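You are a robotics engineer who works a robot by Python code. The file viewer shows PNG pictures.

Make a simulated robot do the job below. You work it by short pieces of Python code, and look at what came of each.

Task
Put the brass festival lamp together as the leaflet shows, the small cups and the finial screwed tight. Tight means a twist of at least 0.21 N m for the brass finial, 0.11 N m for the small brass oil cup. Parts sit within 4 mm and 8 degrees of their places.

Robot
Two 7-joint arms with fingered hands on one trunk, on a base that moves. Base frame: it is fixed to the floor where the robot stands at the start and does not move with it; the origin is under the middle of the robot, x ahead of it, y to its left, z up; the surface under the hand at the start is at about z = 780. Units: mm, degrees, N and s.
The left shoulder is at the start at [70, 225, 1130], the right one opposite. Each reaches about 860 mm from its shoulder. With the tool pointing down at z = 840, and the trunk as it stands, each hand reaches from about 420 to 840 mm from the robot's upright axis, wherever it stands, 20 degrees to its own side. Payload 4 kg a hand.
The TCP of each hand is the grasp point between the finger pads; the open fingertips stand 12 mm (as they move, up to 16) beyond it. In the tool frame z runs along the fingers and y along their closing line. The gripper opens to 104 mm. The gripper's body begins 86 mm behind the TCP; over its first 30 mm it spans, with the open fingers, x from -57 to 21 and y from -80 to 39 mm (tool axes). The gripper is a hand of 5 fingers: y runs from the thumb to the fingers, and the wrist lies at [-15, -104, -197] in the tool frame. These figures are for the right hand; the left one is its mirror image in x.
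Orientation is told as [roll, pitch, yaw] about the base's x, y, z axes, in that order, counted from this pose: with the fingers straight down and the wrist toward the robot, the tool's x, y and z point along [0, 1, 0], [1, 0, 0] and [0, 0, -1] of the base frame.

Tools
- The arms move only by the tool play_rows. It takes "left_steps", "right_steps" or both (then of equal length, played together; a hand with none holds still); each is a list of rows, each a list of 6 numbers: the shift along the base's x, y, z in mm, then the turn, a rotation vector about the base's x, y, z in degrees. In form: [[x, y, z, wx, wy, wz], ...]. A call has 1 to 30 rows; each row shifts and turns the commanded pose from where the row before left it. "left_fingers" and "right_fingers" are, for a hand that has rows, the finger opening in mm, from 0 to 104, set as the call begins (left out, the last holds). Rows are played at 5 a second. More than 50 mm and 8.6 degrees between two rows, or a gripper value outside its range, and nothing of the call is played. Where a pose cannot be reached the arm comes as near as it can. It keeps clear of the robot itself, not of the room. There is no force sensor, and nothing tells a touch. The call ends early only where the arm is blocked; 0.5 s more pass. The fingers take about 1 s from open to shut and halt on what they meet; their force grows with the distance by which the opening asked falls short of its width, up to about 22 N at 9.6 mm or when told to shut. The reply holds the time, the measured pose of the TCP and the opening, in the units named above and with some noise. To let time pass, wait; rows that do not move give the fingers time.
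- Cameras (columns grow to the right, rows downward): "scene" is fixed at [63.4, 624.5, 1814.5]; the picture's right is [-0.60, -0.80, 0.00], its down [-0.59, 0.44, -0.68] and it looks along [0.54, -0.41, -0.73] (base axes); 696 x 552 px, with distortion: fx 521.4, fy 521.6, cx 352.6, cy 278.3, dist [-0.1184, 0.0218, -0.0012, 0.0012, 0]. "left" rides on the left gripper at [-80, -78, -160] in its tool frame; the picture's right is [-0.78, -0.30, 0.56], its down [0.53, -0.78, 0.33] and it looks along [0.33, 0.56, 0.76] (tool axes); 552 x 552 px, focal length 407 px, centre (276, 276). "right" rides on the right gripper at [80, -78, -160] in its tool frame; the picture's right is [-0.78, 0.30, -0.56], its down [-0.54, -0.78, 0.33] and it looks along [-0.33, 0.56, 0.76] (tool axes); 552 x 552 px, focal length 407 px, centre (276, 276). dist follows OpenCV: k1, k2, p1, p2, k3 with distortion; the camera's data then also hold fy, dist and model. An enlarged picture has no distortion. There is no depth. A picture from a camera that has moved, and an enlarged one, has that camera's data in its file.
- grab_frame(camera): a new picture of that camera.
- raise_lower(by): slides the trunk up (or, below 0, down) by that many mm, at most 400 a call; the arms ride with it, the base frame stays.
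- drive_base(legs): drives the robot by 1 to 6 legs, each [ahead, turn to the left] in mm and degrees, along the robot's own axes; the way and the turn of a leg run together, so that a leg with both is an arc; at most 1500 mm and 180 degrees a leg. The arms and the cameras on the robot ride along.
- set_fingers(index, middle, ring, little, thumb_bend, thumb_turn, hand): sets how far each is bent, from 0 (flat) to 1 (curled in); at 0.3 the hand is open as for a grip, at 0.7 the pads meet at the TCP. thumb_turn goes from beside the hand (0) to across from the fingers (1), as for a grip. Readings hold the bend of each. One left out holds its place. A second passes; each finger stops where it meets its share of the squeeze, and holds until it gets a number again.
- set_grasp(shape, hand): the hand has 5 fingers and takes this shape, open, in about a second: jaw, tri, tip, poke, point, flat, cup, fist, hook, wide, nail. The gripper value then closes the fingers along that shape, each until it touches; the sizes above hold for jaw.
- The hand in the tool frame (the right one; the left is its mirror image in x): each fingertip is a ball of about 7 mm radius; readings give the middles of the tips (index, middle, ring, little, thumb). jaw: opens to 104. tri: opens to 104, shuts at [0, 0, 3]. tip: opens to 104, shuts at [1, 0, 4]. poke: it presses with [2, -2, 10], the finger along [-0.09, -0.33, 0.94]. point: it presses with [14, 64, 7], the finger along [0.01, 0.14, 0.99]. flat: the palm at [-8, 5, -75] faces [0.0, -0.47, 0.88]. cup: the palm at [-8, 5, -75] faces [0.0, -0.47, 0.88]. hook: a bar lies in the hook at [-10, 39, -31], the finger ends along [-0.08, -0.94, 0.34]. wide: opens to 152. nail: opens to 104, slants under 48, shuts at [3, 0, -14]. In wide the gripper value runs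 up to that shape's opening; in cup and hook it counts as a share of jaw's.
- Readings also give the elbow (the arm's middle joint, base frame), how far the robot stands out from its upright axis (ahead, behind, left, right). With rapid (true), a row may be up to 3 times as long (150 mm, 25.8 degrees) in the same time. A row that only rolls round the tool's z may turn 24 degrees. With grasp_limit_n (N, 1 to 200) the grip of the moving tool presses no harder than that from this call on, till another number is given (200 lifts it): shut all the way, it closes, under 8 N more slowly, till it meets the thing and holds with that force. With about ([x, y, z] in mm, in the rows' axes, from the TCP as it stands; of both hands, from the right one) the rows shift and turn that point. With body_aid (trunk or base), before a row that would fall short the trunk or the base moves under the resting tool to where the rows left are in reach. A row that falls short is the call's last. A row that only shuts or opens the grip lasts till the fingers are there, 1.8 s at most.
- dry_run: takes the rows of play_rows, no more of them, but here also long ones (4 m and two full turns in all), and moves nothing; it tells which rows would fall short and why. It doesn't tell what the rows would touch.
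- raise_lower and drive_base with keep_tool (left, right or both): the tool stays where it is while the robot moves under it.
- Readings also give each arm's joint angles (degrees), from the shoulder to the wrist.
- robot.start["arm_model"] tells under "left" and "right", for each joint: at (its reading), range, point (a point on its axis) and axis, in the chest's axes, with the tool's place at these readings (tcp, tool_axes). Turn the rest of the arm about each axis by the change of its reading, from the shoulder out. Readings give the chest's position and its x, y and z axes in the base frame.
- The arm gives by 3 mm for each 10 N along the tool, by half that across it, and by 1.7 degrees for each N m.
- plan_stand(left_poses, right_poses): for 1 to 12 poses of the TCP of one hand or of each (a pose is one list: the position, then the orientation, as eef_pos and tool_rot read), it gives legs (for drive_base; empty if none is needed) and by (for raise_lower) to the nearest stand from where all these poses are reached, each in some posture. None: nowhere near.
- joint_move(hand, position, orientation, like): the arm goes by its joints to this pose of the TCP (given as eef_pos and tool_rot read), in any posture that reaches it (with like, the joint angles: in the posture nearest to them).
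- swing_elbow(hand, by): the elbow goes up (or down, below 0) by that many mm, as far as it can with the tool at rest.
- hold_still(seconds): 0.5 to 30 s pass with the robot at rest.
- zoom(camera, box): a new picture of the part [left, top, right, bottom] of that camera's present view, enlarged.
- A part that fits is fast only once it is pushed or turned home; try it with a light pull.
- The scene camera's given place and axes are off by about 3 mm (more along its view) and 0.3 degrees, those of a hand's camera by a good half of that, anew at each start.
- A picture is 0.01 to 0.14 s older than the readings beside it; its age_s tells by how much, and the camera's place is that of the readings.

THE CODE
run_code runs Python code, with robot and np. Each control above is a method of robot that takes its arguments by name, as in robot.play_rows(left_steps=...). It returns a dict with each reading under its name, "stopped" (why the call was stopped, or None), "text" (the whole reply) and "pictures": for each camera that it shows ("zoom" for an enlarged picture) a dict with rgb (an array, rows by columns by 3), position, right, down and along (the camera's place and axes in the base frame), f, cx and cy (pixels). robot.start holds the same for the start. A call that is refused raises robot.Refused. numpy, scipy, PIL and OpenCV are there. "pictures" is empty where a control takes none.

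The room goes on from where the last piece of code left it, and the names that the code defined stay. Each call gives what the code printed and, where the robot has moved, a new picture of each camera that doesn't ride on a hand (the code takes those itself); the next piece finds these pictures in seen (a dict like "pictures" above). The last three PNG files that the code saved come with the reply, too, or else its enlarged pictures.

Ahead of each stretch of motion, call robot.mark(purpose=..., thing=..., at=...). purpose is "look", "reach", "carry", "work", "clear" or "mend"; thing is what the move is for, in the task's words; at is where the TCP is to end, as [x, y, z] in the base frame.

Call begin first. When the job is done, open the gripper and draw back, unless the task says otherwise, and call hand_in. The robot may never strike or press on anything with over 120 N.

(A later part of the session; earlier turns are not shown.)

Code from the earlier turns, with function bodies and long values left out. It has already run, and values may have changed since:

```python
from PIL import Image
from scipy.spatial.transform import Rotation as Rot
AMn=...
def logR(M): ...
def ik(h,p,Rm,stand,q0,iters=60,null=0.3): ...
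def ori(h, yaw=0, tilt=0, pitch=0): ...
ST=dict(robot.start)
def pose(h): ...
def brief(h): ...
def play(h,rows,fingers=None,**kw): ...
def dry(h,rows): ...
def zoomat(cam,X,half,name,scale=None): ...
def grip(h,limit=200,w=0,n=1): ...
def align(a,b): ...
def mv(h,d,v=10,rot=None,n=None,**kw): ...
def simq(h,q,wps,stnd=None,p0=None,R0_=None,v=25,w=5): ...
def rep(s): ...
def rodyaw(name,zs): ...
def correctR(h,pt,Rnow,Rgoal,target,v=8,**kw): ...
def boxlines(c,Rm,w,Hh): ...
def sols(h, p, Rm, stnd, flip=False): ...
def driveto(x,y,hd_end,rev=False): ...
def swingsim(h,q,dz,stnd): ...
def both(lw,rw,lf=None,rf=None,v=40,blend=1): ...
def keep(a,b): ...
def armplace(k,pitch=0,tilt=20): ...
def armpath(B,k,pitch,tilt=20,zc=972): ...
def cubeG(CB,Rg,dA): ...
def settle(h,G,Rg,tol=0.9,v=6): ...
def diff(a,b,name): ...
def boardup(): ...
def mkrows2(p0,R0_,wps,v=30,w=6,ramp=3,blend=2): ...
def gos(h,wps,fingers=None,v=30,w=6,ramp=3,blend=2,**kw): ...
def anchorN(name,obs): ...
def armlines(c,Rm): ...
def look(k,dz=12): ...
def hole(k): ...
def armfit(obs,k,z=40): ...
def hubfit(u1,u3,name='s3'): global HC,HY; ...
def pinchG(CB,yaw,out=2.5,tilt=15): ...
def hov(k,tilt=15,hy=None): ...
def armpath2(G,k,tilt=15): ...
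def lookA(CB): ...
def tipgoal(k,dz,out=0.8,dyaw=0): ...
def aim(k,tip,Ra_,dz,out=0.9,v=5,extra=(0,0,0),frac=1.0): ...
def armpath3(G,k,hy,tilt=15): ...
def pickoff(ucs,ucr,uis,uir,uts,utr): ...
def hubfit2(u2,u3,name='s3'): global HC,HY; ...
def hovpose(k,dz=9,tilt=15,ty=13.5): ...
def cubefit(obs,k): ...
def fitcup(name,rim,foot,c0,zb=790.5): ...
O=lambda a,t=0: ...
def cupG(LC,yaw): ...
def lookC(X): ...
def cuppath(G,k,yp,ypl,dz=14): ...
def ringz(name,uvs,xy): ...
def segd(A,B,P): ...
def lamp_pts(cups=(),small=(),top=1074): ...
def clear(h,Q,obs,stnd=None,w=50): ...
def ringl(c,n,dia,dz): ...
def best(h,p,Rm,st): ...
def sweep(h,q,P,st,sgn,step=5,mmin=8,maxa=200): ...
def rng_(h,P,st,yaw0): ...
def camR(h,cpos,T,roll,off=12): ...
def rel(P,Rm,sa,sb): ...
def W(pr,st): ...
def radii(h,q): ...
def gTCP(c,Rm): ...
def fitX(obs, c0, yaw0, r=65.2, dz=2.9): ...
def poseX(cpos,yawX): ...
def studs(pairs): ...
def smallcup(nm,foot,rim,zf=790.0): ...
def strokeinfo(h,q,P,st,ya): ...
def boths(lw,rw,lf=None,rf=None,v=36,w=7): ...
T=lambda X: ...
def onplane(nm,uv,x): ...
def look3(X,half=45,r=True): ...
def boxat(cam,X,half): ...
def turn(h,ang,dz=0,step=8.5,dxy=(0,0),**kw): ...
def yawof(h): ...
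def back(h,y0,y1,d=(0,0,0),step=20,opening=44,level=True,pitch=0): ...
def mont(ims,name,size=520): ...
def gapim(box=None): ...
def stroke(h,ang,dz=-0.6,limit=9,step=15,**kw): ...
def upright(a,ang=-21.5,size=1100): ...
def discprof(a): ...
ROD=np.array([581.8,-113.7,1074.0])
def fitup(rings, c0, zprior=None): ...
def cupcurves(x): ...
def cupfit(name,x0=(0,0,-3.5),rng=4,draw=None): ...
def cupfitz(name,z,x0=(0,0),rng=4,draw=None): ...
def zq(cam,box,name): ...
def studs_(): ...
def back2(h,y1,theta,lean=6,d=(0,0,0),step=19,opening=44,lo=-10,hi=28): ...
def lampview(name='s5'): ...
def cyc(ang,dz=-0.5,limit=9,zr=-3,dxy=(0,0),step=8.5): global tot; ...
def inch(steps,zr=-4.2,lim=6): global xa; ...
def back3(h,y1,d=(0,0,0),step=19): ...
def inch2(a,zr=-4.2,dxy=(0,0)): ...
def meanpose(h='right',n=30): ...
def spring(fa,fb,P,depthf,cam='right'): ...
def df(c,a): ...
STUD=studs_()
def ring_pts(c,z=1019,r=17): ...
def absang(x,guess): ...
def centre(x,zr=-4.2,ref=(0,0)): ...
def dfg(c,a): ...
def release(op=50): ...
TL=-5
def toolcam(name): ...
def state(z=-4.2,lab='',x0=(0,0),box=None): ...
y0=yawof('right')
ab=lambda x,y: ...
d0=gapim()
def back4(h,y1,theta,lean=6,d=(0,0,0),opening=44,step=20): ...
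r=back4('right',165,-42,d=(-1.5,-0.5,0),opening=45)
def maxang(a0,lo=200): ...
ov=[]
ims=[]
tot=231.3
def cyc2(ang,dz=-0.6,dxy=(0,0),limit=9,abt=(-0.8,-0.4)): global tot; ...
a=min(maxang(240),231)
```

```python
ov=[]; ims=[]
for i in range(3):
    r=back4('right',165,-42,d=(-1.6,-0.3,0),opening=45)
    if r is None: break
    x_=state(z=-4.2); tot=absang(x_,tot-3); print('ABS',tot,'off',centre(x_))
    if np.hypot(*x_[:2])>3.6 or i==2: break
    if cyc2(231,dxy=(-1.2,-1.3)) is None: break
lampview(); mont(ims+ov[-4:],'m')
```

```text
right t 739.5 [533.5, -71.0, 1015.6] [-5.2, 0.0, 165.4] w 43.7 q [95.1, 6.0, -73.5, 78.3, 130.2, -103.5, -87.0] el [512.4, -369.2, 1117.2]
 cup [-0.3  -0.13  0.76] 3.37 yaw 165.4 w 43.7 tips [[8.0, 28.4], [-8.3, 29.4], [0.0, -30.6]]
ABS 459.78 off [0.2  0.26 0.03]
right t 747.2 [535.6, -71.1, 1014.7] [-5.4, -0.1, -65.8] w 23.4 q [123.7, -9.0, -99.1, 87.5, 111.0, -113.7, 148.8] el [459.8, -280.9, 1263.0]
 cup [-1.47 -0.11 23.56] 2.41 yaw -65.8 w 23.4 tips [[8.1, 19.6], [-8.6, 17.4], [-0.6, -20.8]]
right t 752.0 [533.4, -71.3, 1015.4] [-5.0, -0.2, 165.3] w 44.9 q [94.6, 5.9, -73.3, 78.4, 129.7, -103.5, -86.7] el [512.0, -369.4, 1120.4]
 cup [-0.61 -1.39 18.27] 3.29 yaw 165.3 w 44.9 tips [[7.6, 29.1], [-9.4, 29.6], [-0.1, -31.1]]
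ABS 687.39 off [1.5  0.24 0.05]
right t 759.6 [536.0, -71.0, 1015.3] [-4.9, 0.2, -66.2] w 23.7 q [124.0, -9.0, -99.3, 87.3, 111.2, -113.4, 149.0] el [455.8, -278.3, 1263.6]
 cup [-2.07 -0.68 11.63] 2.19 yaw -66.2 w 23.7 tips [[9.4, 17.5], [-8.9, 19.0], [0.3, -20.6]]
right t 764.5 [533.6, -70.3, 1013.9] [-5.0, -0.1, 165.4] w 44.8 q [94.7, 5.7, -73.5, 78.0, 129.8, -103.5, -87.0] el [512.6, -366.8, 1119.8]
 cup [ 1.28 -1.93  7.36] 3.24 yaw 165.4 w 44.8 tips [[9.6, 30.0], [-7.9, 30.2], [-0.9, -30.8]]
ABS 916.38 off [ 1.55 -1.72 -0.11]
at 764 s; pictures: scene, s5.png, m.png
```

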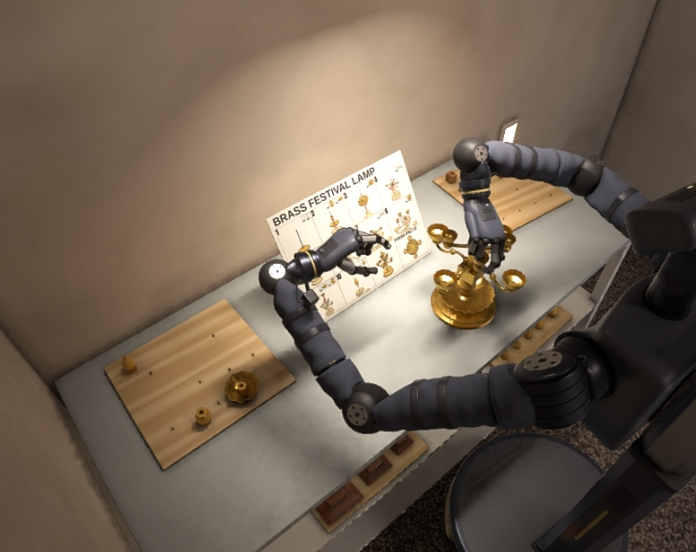

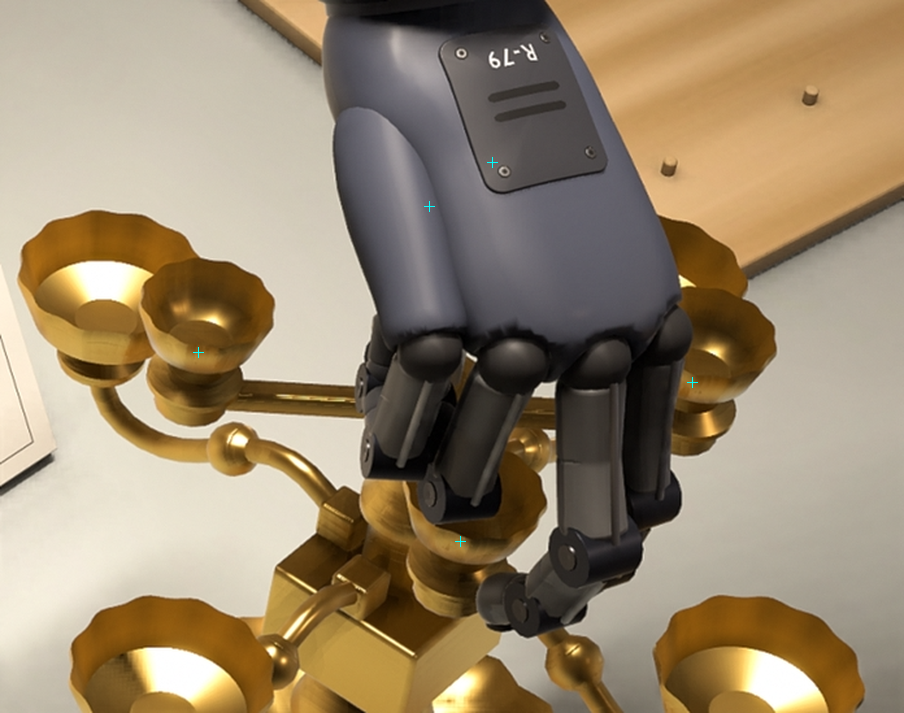

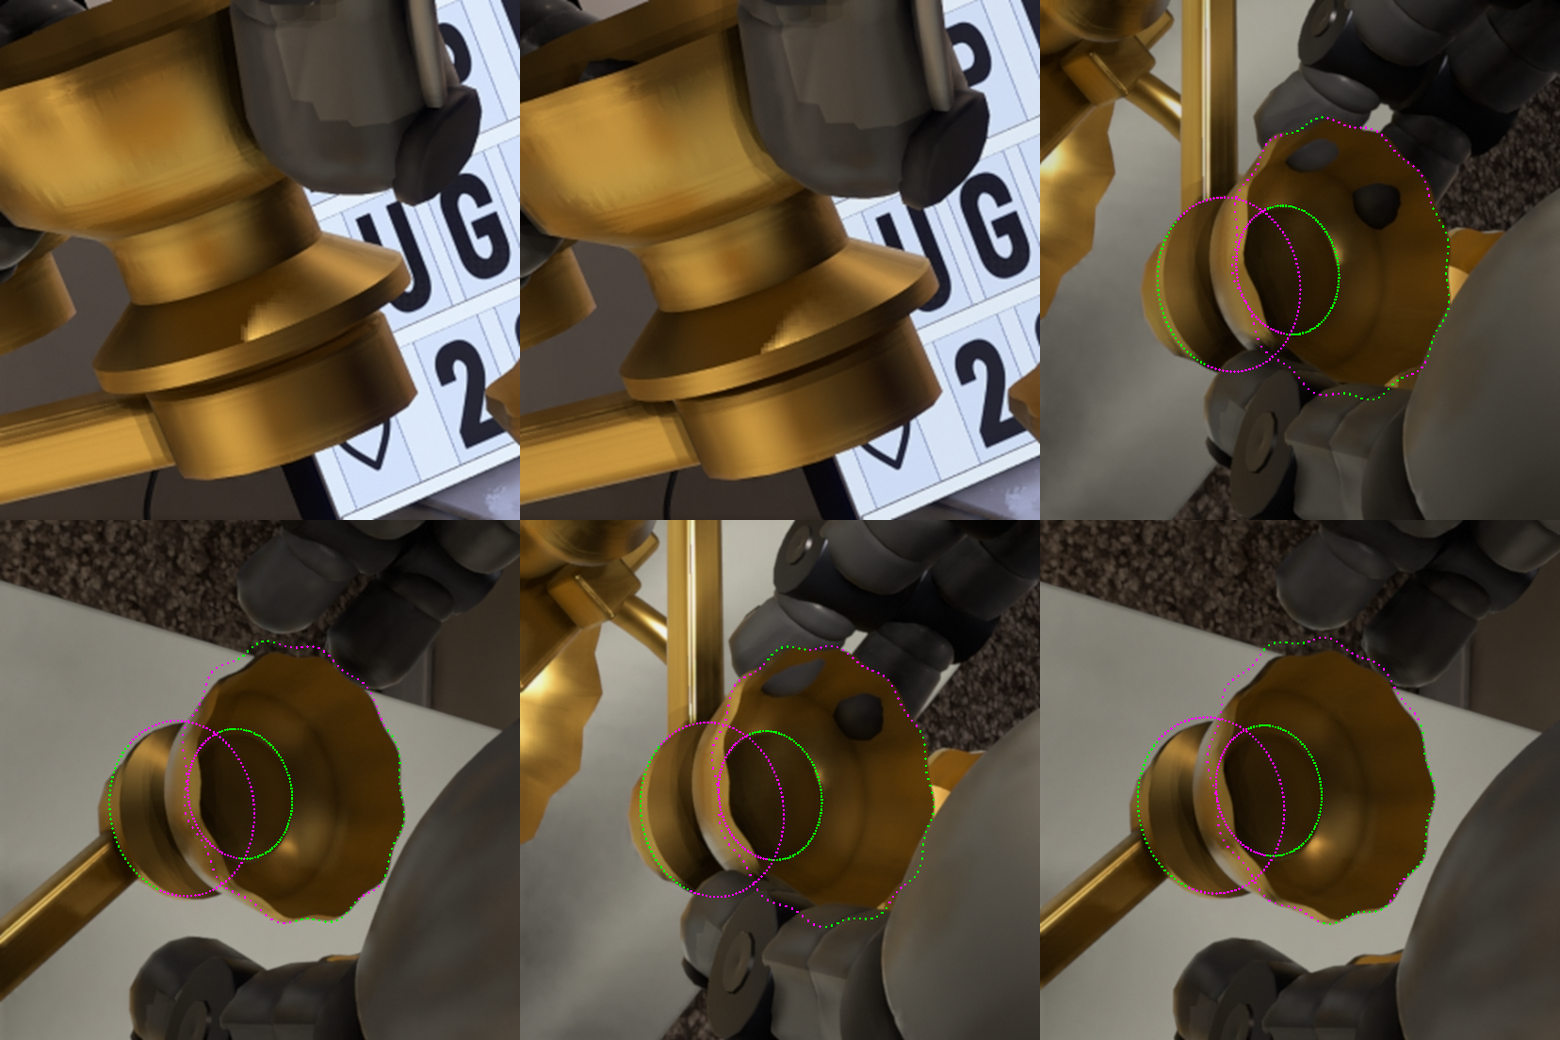

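```python
ov=[]; ims=[]
grip('right',14); xa=state(z=-3,lab='grip'); ya=yawof('right')
turn('right',-132,dz=-0.3,dxy=(-1.5,-1.7)); xb=state(z=-3); ims.append(gapim()); print('lag',xa[2]-xb[2]); xa=xb
l=inch2(16,zr=-3)
if abs(ov and 1) and l<9: l=inch2(13,zr=-3)
mont(ov[-3:]+ims[-3:],'m'); lampview()
```

```text
right t 765.8 [534.1, -70.2, 1013.4] [-5.0, -0.1, 165.4] w 23.4 q [94.7, 5.6, -73.5, 78.0, 129.8, -103.5, -86.9] el [512.6, -366.8, 1119.8]
[[9.2, 18.4, 3.6], [-9.0, 18.2, 4.0], [-25.5, -6.5, -56.9], [-36.3, -8.0, -64.4], [-0.8, -21.6, 3.3]] [0.61, 0.61, 0.96, 0.97, 0.6, 1.0]
grip cup [-0.71 -1.86  3.79] 2.81 yaw 165.4 w 23.4 tips [[9.2, 18.4], [-9.0, 18.2], [-0.8, -21.6]]
right t 769.7 [532.0, -72.1, 1013.8] [-4.9, 0.1, 33.3] w 22.9 q [122.2, 18.5, -94.4, 120.2, 83.0, -68.9, 69.3] el [447.4, -436.6, 1250.7]
 cup [-1.98 -1.01  5.56] 2.75 yaw 33.3 w 22.9 tips [[9.4, 16.1], [-8.9, 17.4], [0.8, -21.6]]
lag -1.7699999999999996
right t 770.6 [531.6, -71.6, 1013.7] [-4.8, -0.1, 17.0] w 22.9 q [125.9, 13.1, -96.2, 118.7, 84.0, -76.3, 86.7] el [447.9, -404.1, 1275.6]
 cup [-3.08 -0.58  3.42] 2.34 yaw 17.0 w 22.9 tips [[9.4, 16.1], [-9.5, 17.7], [-1.8, -21.6]]
   turned 148.4 lag 2.1 thumb x -1.8
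right t 771.7 [532.2, -71.6, 1014.3] [-5.0, -0.1, 4.4] w 22.7 q [127.8, 8.6, -96.9, 115.9, 86.9, -82.8, 98.0] el [443.8, -380.2, 1285.2]
 cup [-2.36  0.31 27.13] 2.52 yaw 4.4 w 22.7 tips [[8.9, 16.7], [-9.5, 17.7], [-1.8, -21.6]]
   turned 161.0 lag 8.4 thumb x -1.8
at 772 s; pictures: scene, m.png, s5.png
```

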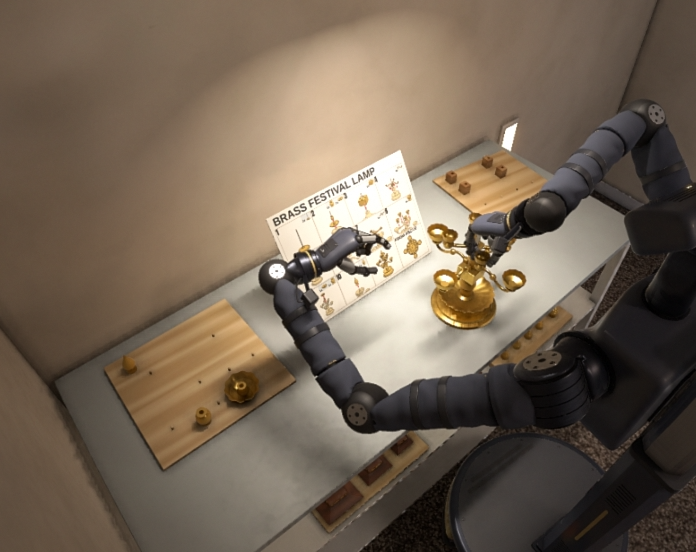

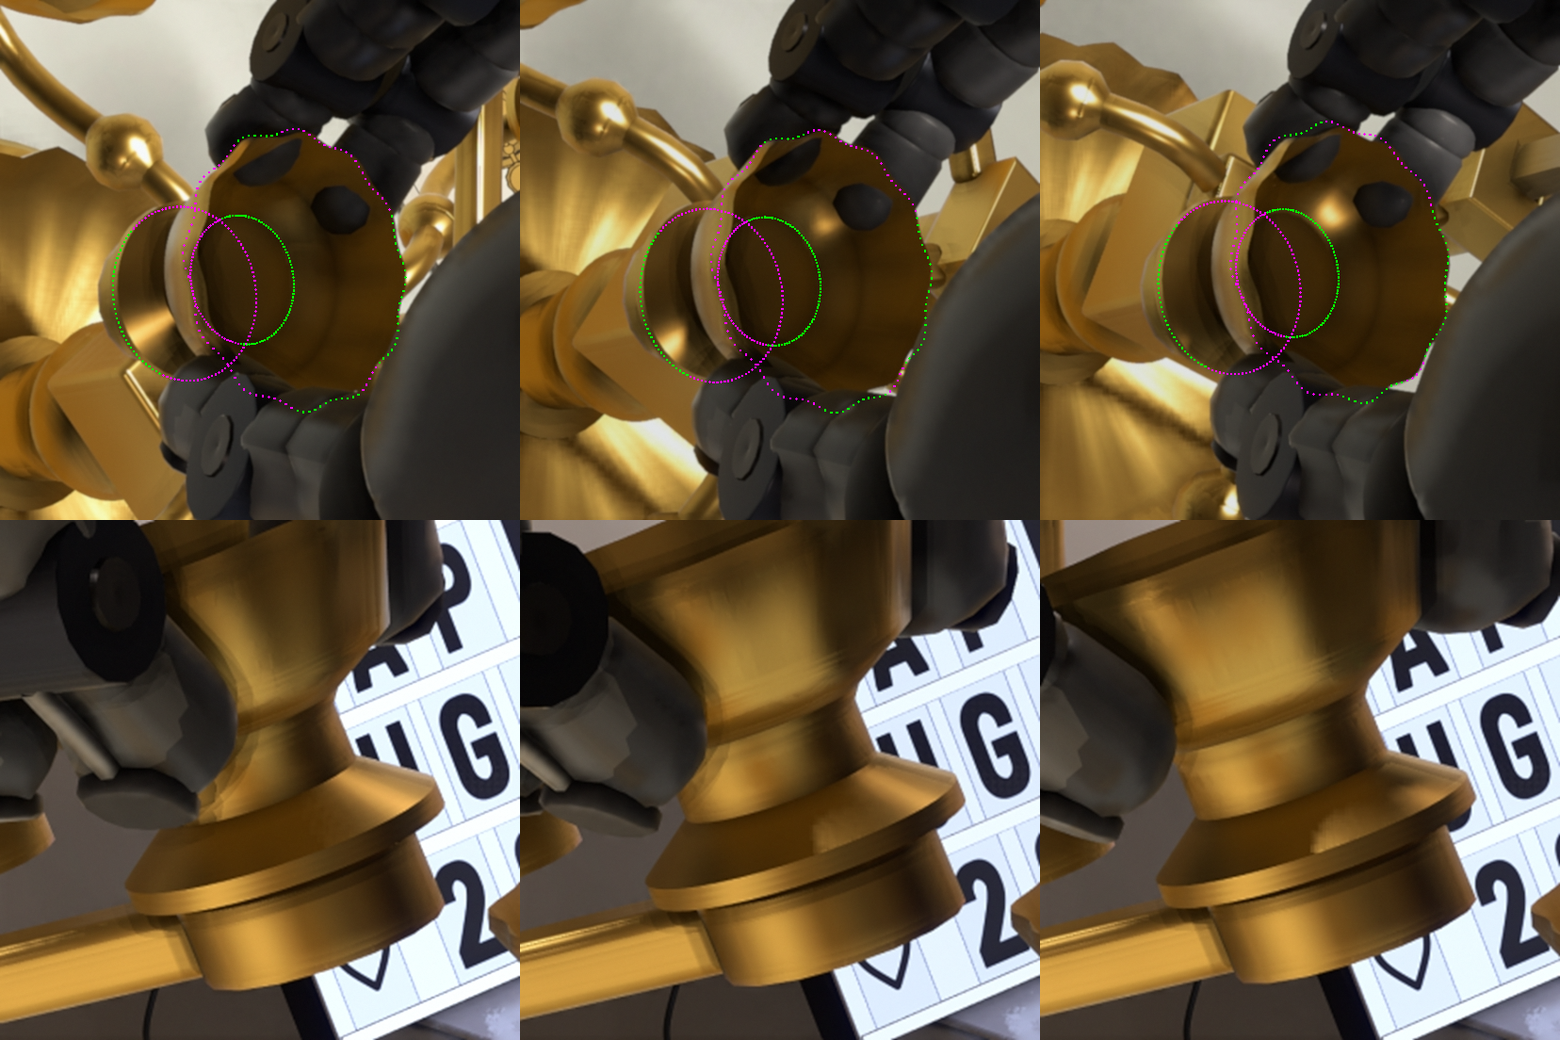

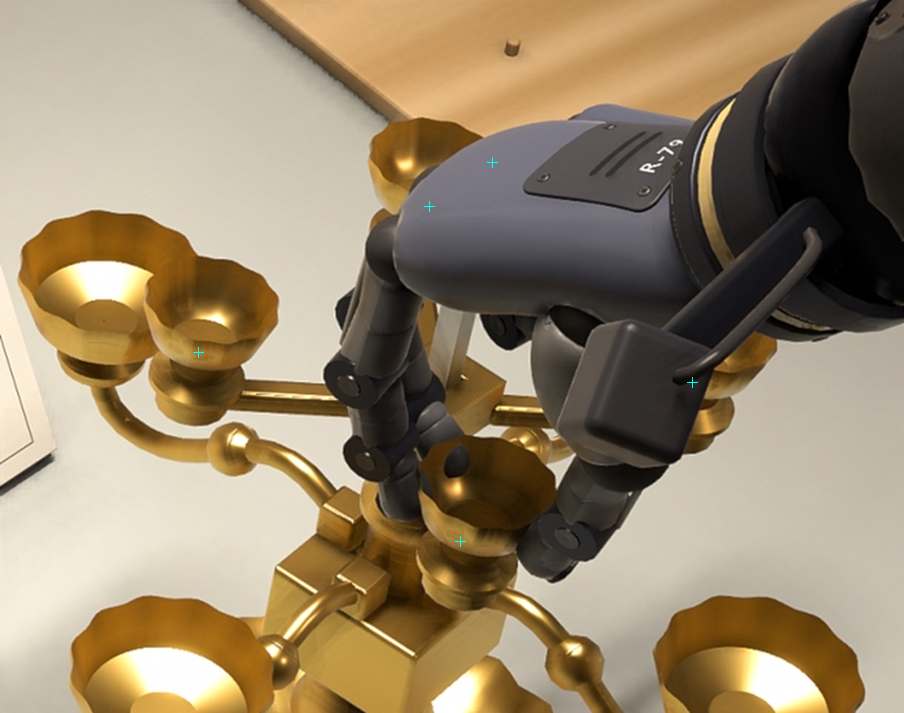

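```python
ov=[]; ims=[]
l=inch2(11,zr=-3,dxy=(-0.8,-0.9))
l=inch2(8,zr=-3,dxy=(-0.6,-0.7))
mont(ov[-3:]+ims[-3:],'m'); lampview(); zoomat('left',np.array([565,-100,1050.]),55,'Lb',1.4)
```

```text
right t 772.6 [531.9, -72.7, 1016.2] [-5.0, -0.3, -6.5] w 22.7 q [129.7, 5.0, -98.2, 113.0, 90.8, -87.0, 106.8] el [442.0, -360.1, 1291.6]
 cup [-2.23  2.51 22.84] 1.96 yaw -6.5 w 22.7 tips [[7.9, 16.2], [-8.1, 19.2], [0.1, -21.9]]
   turned 171.9 lag 12.7 thumb x 0.1
right t 773.5 [532.4, -72.4, 1015.8] [-5.1, -0.1, -14.3] w 22.6 q [130.1, 2.4, -98.7, 110.1, 93.9, -90.5, 112.6] el [438.2, -343.8, 1297.4]
 cup [-3.31  3.04 14.97] 1.77 yaw -14.3 w 22.6 tips [[7.9, 16.2], [-8.1, 19.2], [-0.3, -19.7]]
   turned 179.7 lag 20.6 thumb x -0.3
at 773 s; pictures: scene, m.png, s5.png, Lb.png
```

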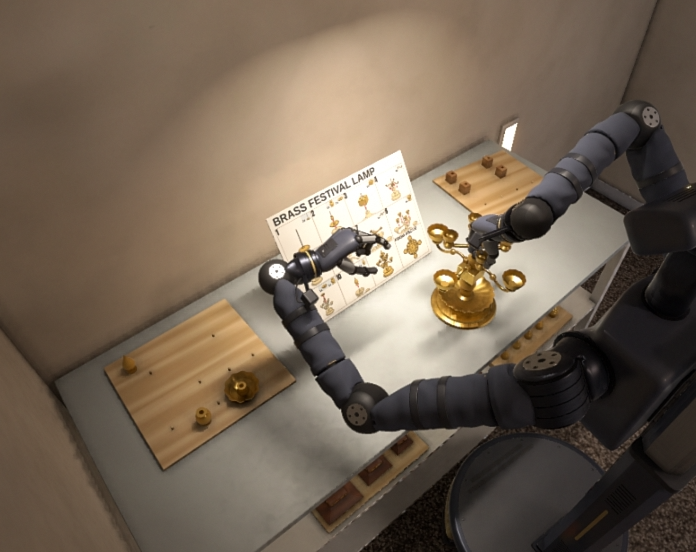

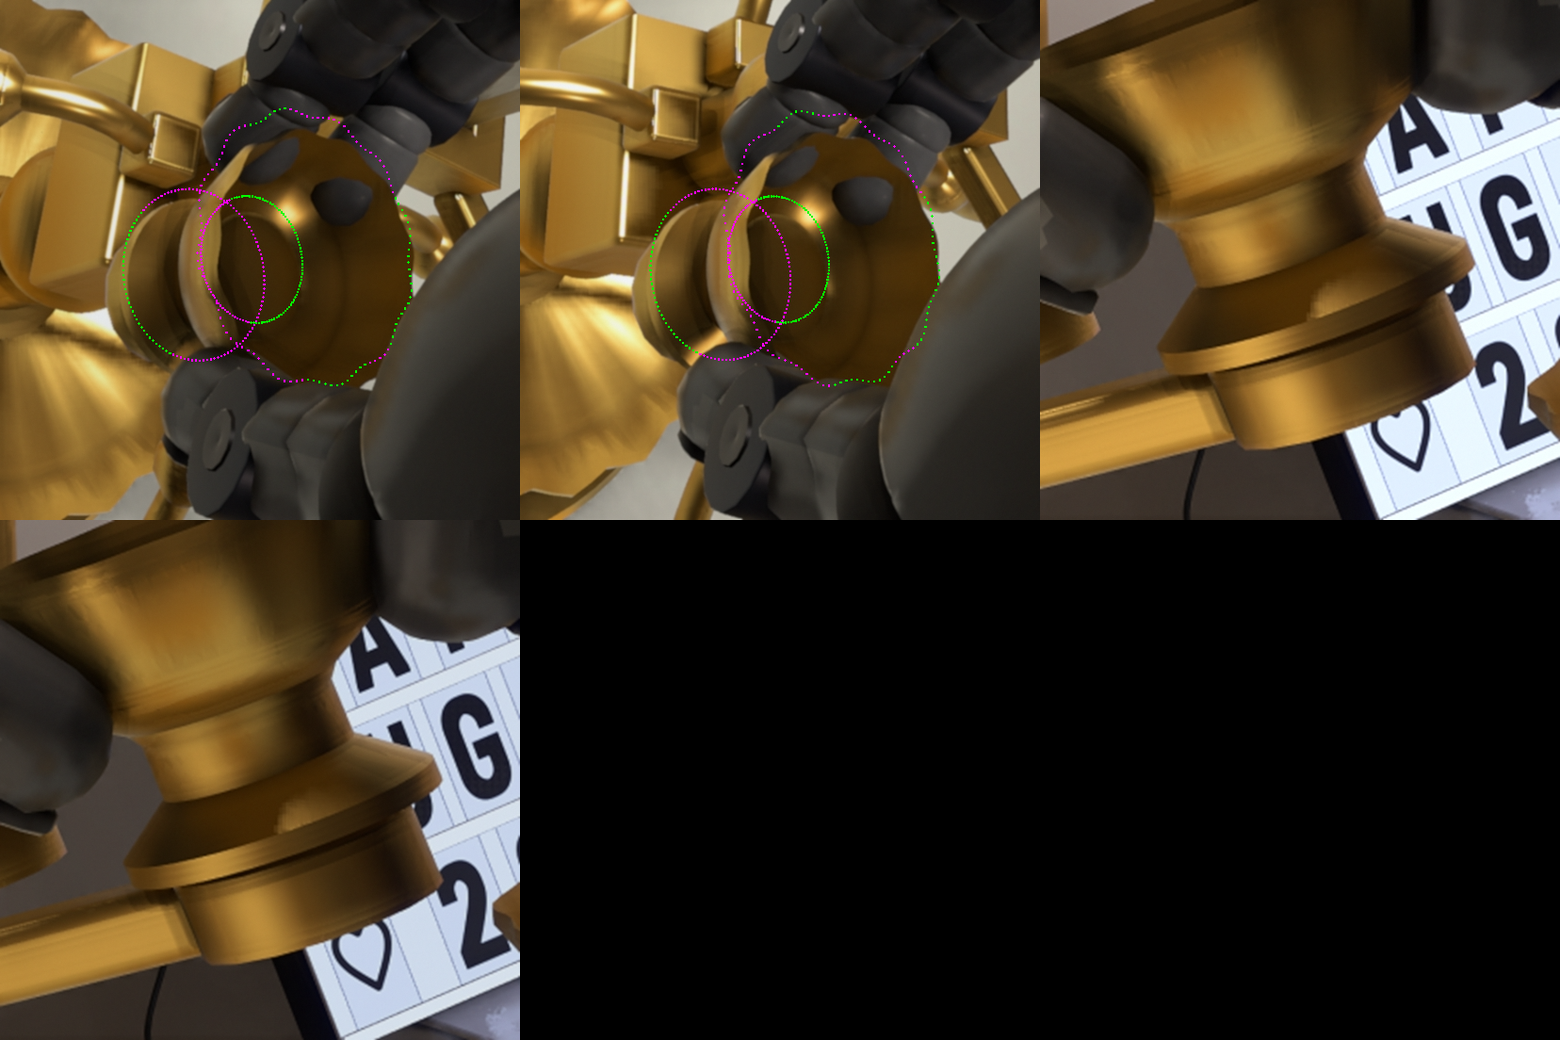

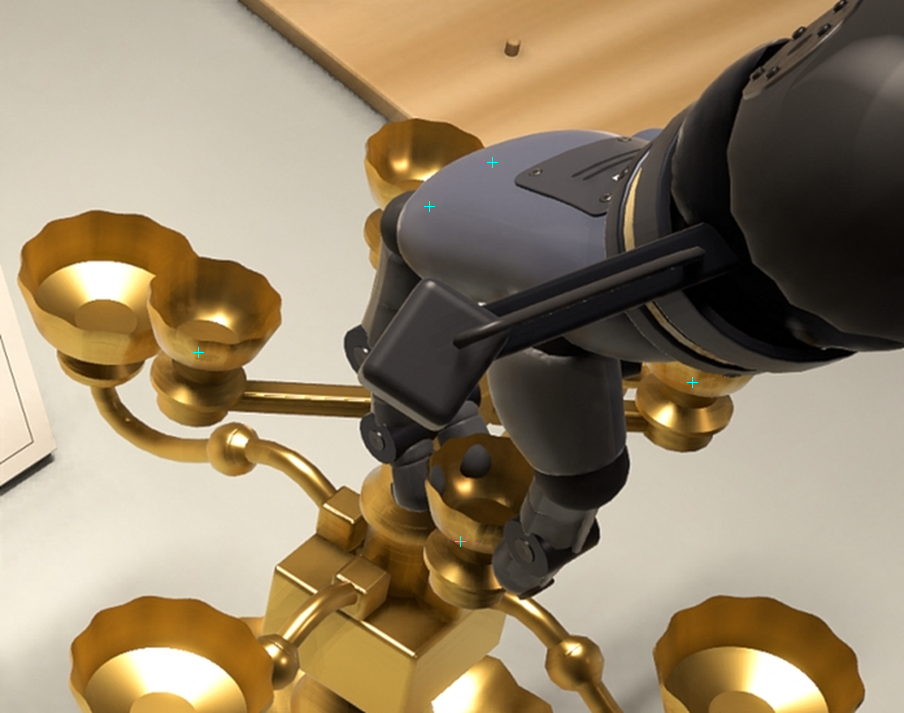

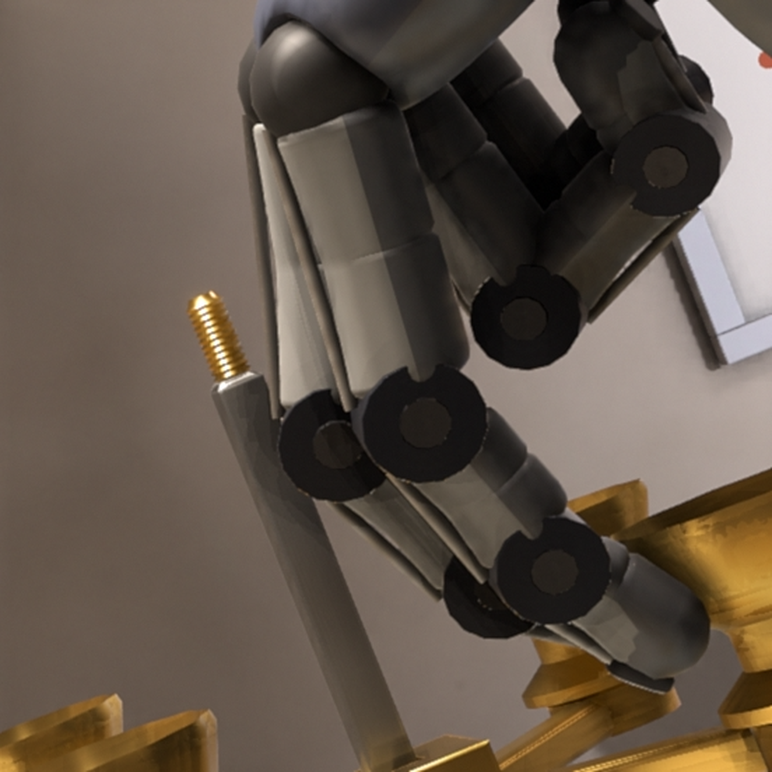

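```python
robot.mark(purpose='clear',thing='small brass oil cup',at=[float(x) for x in pose('right')[0]])
release(42); ov=[]; x_=state(z=-3); print(absang(x_,1078),centre(x_)); mont(ov+[gapim()],'m'); lampview(); zoomat('left',np.array([565,-100,1050.]),55,'Lb',1.4)
```

```text
right t 775.0 [530.4, -73.4, 1016.1] [-5.1, 0.1, -14.8] w 42.6 q [130.2, 2.4, -98.6, 110.2, 94.2, -90.7, 112.8] el [438.2, -343.8, 1297.4]
yaw spring -0.5
258 shift [-1.68 -1.14  0.75] turn [-0.05  0.04 -0.35] sd [0.15 0.18 0.31 0.04 0.05 0.03] res 0.241
 cup [-2.09 -0.81 15.33] 3.05 yaw -14.8 w 42.6 tips [[7.6, 27.3], [-9.0, 28.6], [-0.2, -29.5]]
1074.55 [-1.31 -1.81  0.19]
at 775 s; pictures: scene, m.png, s5.png, Lb.png
```

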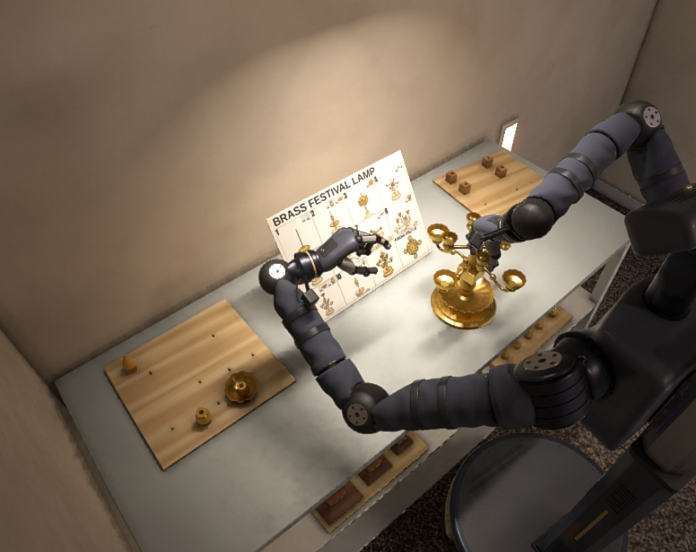

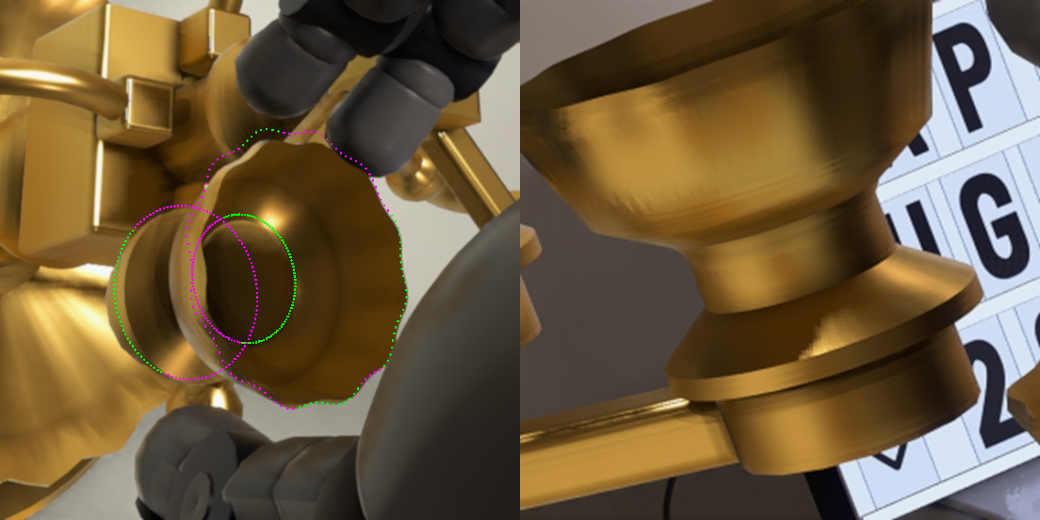

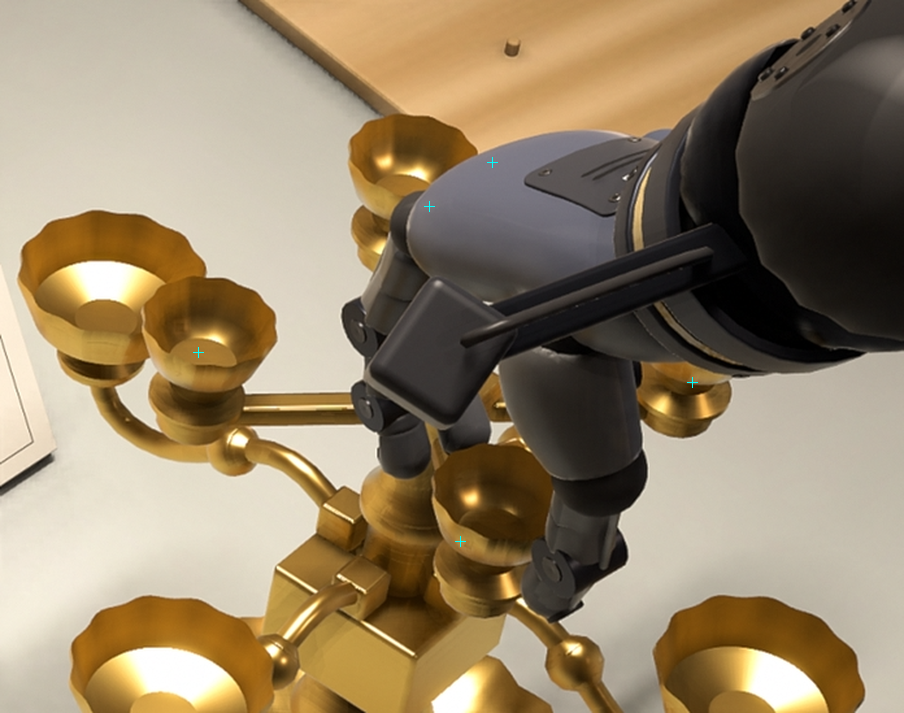

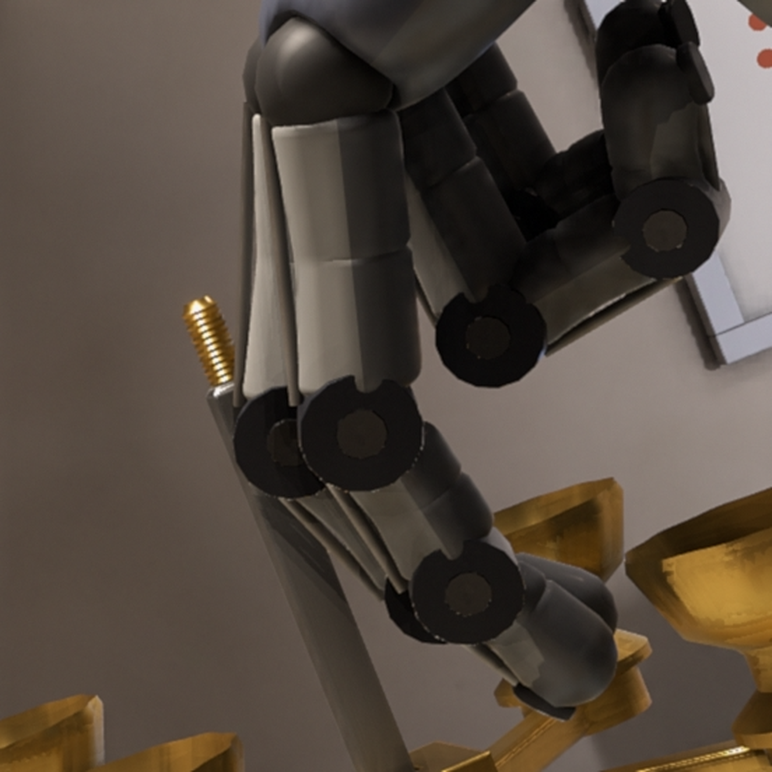

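```python
zoomat('scene',np.array([686,520,810.]),95,'sv',1.4); zoomat('scene',np.array([902,656,820.]),45,'sf',1.0)
p=robot.zoom(camera='right',box=[0,0,330,330])['pictures']['zoom']; Image.fromarray(p['rgb']).resize((900,900),Image.LANCZOS).save('lf.png')
print({k:v for k,v in ST.items() if 'stand' in k or 'out' in k or 'chest' in k or 'base' in k}); print(list(ST.keys()))
```

```text
{'stands out': [612.0, 270.0, 525.0, 308.0], 'chest position': [130.4, -104.0, 1085.8], 'chest axes': [[0.9977, -0.0676, -0.0002], [0.0676, 0.9977, -0.0002], [0.0002, 0.0002, 1.0]], "left joints allow a turn about the tool's z of": [30.0, -220.0], "right joints allow a turn about the tool's z of": [70.0, -230.0], 'right hand out of reach, approached as far as the arm can': 'row 1', 'left hand out of reach, approached as far as the arm can': 'row 4 (row 4: joint 2, 5 at its end (1 is at the shoulder); short by 32.0 mm and 3.0 degrees)'}
['stopped', 'text', 't', 'left_eef_pos', 'left_tool_rot', 'left_width', 'left_shape', 'left_bend', 'left_fingertips', 'left_joint angles', 'left_elbow', 'right_eef_pos', 'right_tool_rot', 'right_width', 'right_shape', 'right_bend', 'right_fingertips', 'right_joint angles', 'right_elbow', 'trunk travel left (down, up)', 'robot x, y, heading', 'stands out', 'chest position', 'chest axes', 'pictures', 'arm_model', "left joints allow a turn about the tool's z of", 'stopped in leg 2', 'stopped in leg 1', "right joints allow a turn about the tool's z of", 'right hand out of reach, approached as far as the arm can', 'cut short', 'left hand out of reach, approached as far as the arm can', 'taken']
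at 775 s; pictures: sv.png, sf.png, lf.png
```

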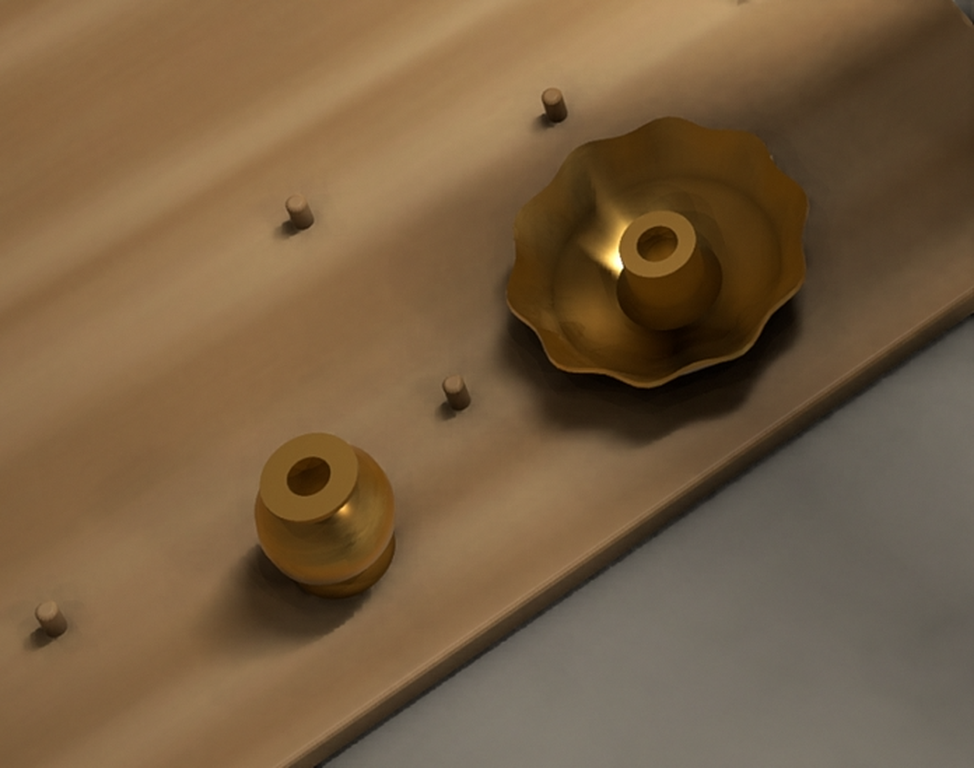

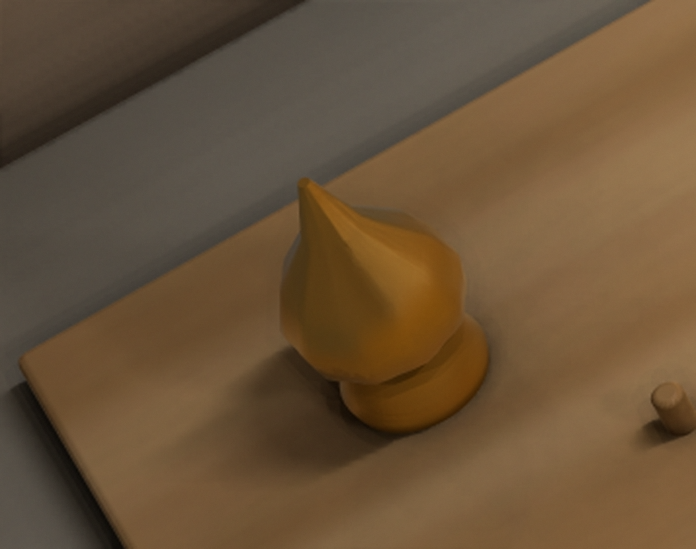

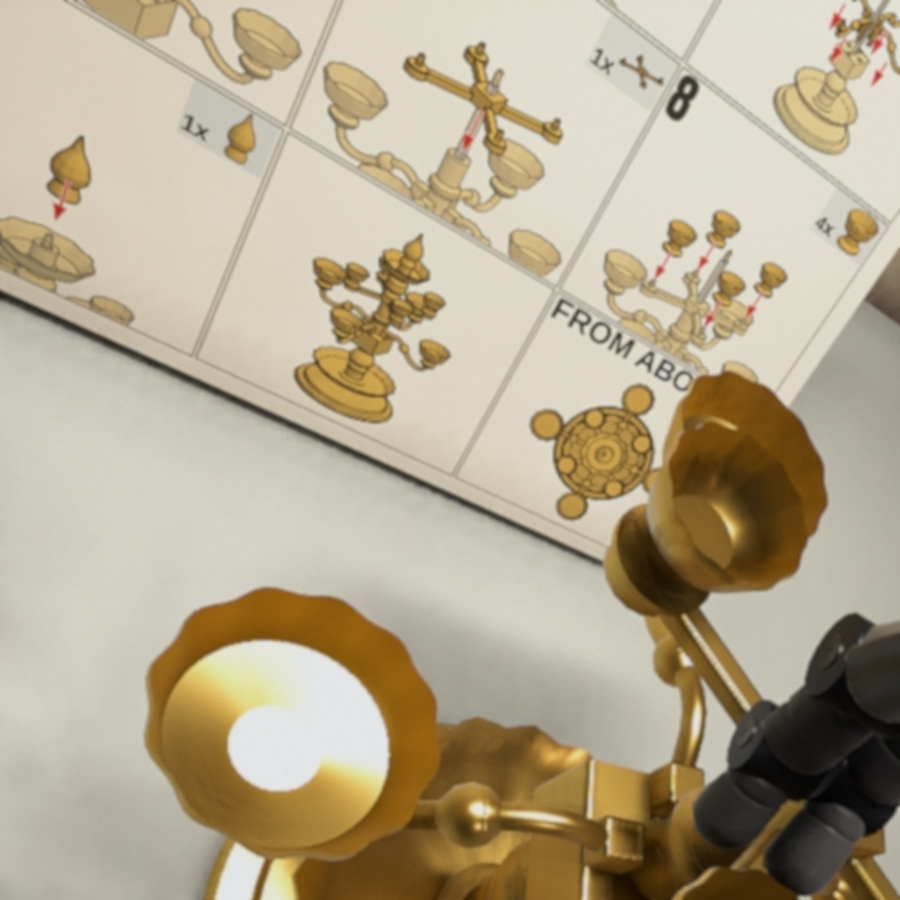

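```python
print(ST['trunk travel left (down, up)'],ST['robot x, y, heading'],AMn['left']['rng'].tolist())
VA=np.array([678,572,812.]); DI=np.array([694,469,808.]); FI=np.array([902.5,656.5,815.]); TOP=np.r_[ROD[:2],1090.]
OL=lambda a,t=0,p=0:ori('left',a,t,p)
def highq(p,Rm,st,h='left'):
    best=None
    for s_ in ([110,25,-95,110,100,-60,0],[110,25,-95,110,100,-60,60],[110,25,-95,110,100,-60,-60],[90,45,-105,60,95,-45,0]):
        q,e,mg,el=ik(h,p,Rm,st,s_,iters=60,null=0.0)
        if e<1 and q[5]<0 and (best is None or mg>best[0]): best=(mg,q,el)
    return best
for y in (110,150,190):
  for hd_ in (-20,-30,-40):
    for zc in (1100,1150):
        st=(123-0.062*y-1,y,hd_,zc); o=[]
        f=[(a,highq(FI,OL(a),st)) for a in (10,30,50)]; f=[(a,round(b[0]),round(b[1][3])) for a,b in f if b]
        b=highq(TOP,OL(hd_-50),st)
        rng=strokeinfo('left',b[1],TOP,st,hd_-50)[:2] if b else None
        print(y,hd_,zc,'finial',f,'screw',rng,None if b is None else b[1].round())
```

```text
[-580.0, 360.0] [133.2, -104.5, -3.7] [[-66.0, 170.0], [-23.0, 147.0], [-147.0, 147.0], [2.0, 144.0], [-164.0, 164.0], [-115.0, 115.0], [-172.0, 172.0]]
110 -20 1100 finial [(30, 14, 16), (50, 5, 7)] screw (35, -155) [115.  21. -89.  93.  99. -65.  26.]
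110 -20 1150 finial [] screw (40, -165) [112.  23. -93.  97.  93. -60.  29.]
110 -30 1100 finial [(30, 28, 30), (50, 27, 30)] screw (25, -165) [115.  35. -89. 100. 102. -66.  18.]
110 -30 1150 finial [(30, 18, 20), (50, 18, 20)] screw (30, -170) [111.  37. -92. 104.  97. -61.  21.]
110 -40 1100 finial [(30, 9, 31), (50, 13, 33)] screw (10, -170) [115.  50. -88. 105. 106. -69.   9.]
110 -40 1150 finial [(30, 1, 22), (50, 5, 25)] screw (10, -180) [111.  52. -91. 110. 101. -63.  11.]
150 -20 1100 finial [(10, 23, 25), (30, 33, 35), (50, 30, 32)] screw (30, -150) [114.  14. -90.  85.  98. -64.  25.]
150 -20 1150 finial [(10, 5, 7), (30, 25, 27), (50, 20, 22)] screw (35, -160) [111.  16. -93.  90.  94. -59.  28.]
150 -30 1100 finial [(10, 30, 35), (30, 26, 43), (50, 27, 42)] screw (35, -160) [116.  29. -93.  93. 104. -63.  17.]
150 -30 1150 finial [(10, 26, 28), (30, 25, 38), (50, 25, 37)] screw (30, -170) [110.  30. -92.  97.  96. -60.  20.]
150 -40 1100 finial [(10, 15, 36), (30, 23, 46), (50, 22, 46)] screw (15, -165) [113.  43. -88.  99. 104. -68.   9.]
150 -40 1150 finial [(10, 0, 29), (30, 8, 40), (50, 11, 41)] screw (15, -175) [110.  45. -91. 104. 100. -62.  11.]
190 -20 1100 finial [(10, 37, 39), (30, 33, 44), (50, 31, 41)] screw (10, -140) [114.   7. -90.  76.  99. -64.  23.]
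190 -20 1150 finial [(10, 31, 33), (30, 33, 39), (50, 32, 34)] screw (10, -145) [110.   9. -93.  81.  94. -60.  26.]
190 -30 1100 finial [(10, 31, 47), (30, 27, 52), (50, 27, 50)] screw (25, -155) [113.  22. -89.  85. 101. -65.  16.]
190 -30 1150 finial [(10, 30, 42), (30, 25, 48), (50, 27, 45)] screw (30, -165) [109.  23. -92.  89.  96. -60.  19.]
190 -40 1100 finial [(10, 26, 49), (30, 26, 55), (50, 25, 54)] screw (30, -165) [116.  36. -94.  92. 107. -64.   8.]
190 -40 1150 finial [(10, 10, 44), (30, 17, 51), (50, 18, 50)] screw (20, -170) [109.  38. -91.  96. 100. -62.  10.]
at 775 s; pictures: none, as the robot has not moved
```

```python
brief('left'); ql=np.array(ST['left_joint angles']); qr=np.array(ST['right_joint angles'])
obs=lamp_pts(cups=(0,1,2,3),small=sum([ring_pts(STUD[k]) for k in range(4)],[]))
Pl,Rl=pose('left')
for yv in (20,45):
    wl=[(Pl+[-10,120,0],align(Rl[:,2],0.5*Rl[:,2]+[0,0,-.5])@Rl),([660,450,960],OL(yv-20)),(VA+[0,0,45],OL(yv)),(VA,OL(yv))]
    s=simq('left',ql,wl); print('pick',yv,rep(s))
    for yp in (8,-37,-82):
        s2=simq('left',s['q'],[(VA+[0,0,60],OL(yv)),([620,300,1080],OL((yv+yp)/2)),(np.r_[ROD[:2],1115],OL(yp)),(np.r_[ROD[:2],1015],OL(yp))]); print('   place',yp,rep(s2),clear('left',s2['Q'][:-3],obs,w=30))
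Pr,Rr=pose('right')
for az in (20,35,50,65):
  for D in (320,):
    for roll in (-60,-30,0,30):
        cpos=np.r_[ROD[:2]-D*np.array([np.cos(np.radians(az)),np.sin(np.radians(az))]),1110]; p_,R_=camR('right',cpos,np.r_[ROD[:2],1055],roll)
        wr=[(Pr+[-1,-1,45],Rr),(Pr+[-60,-50,70],Rr),(p_,R_)]; s=simq('right',qr,wr)
        if s['err']<2 and s['mg'].min()>5: print(az,D,roll,p_.round(),rep(s),clear('right',s['Q'][4:],obs,w=44))
```

```text
left t 775.0 [656.6, 113.1, 1028.4] [-20.8, -52.9, -84.3] w 44.4 q [49.9, 42.9, -17.1, 70.0, 139.8, -97.4, -53.3] el [426.7, 323.9, 941.4]
pick 20 q [ 28.  78. -26.  62.  79. -50.   2.] margins [ 94.  55. 121.  57.  24.  -0. 112.] err 0 minJ6 50 el_end [ 288.  433. 1028.] ymax 444 zmin 956
   place 8 q [  80.   10.  -56.  117.   50. -132.   88.] margins [ 78.  29.  91.  23.  83. -23.  84.] err 0 minJ6 50 el_end [ 542.  137. 1041.] ymax 444 zmin 1037 {'thumb': (9, 34), 'index': (12, 34), 'mid': (13, 34), 'rest': (62, 34), 'index2': (66, 34)}
   place -37 q [  75.   22.  -48.  120.   63. -106.   47.] margins [ 82.  40.  99.  24.  74.  -0. 125.] err 0 minJ6 50 el_end [ 527.  205. 1021.] ymax 444 zmin 1021 {'thumb': (9, 34), 'index': (12, 34), 'mid': (13, 34), 'rest': (62, 34), 'index2': (66, 34)}
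   place -82 q [ 72.  23. -42. 108.  85. -96.  -2.] margins [ 85.  41. 105.  35.  66.   8. 164.] err 0 minJ6 50 el_end [ 520.  212. 1003.] ymax 444 zmin 1003 {'thumb': (9, 34), 'index': (12, 34), 'mid': (13, 34), 'rest': (62, 34), 'index2': (65, 31)}
pick 45 q [-46. 110.   9.  69.  86. -32.  54.] margins [ 20.  37. 124.  49.  24.  -0. 112.] err 0 minJ6 32 el_end [ 332.  418. 1150.] ymax 444 zmin 956
   place 8 q [-21. 178.  46. 117. 110. -48. 101.] margins [ 20. -31.  95.  23.  43.  48.  71.] err 0 minJ6 32 el_end [ 346.  106. 1389.] ymax 428 zmin 1156 {'thumb': (9, 34), 'index': (12, 34), 'mid': (13, 34), 'rest': (62, 34), 'index2': (66, 34)}
   place -37 q [-24. 164.  41. 120. 113. -25.  50.] margins [ 20. -17.  95.  24.  37.  52. 118.] err 0 minJ6 25 el_end [ 364.  185. 1373.] ymax 433 zmin 1156 {'thumb': (9, 34), 'index': (12, 34), 'mid': (13, 34), 'rest': (62, 34), 'index2': (66, 34)}
   place -82 q [-42. 150.  53. 108. 145. -38. -30.] margins [ 20.  -4.  87.  33.  12.  49. 118.] err 0 minJ6 32 el_end [ 433.  251. 1295.] ymax 436 zmin 1155 {'thumb': (9, 34), 'index': (12, 34), 'mid': (13, 34), 'rest': (62, 34), 'index2': (66, 34)}
at 775 s; pictures: none, as the robot has not moved
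```

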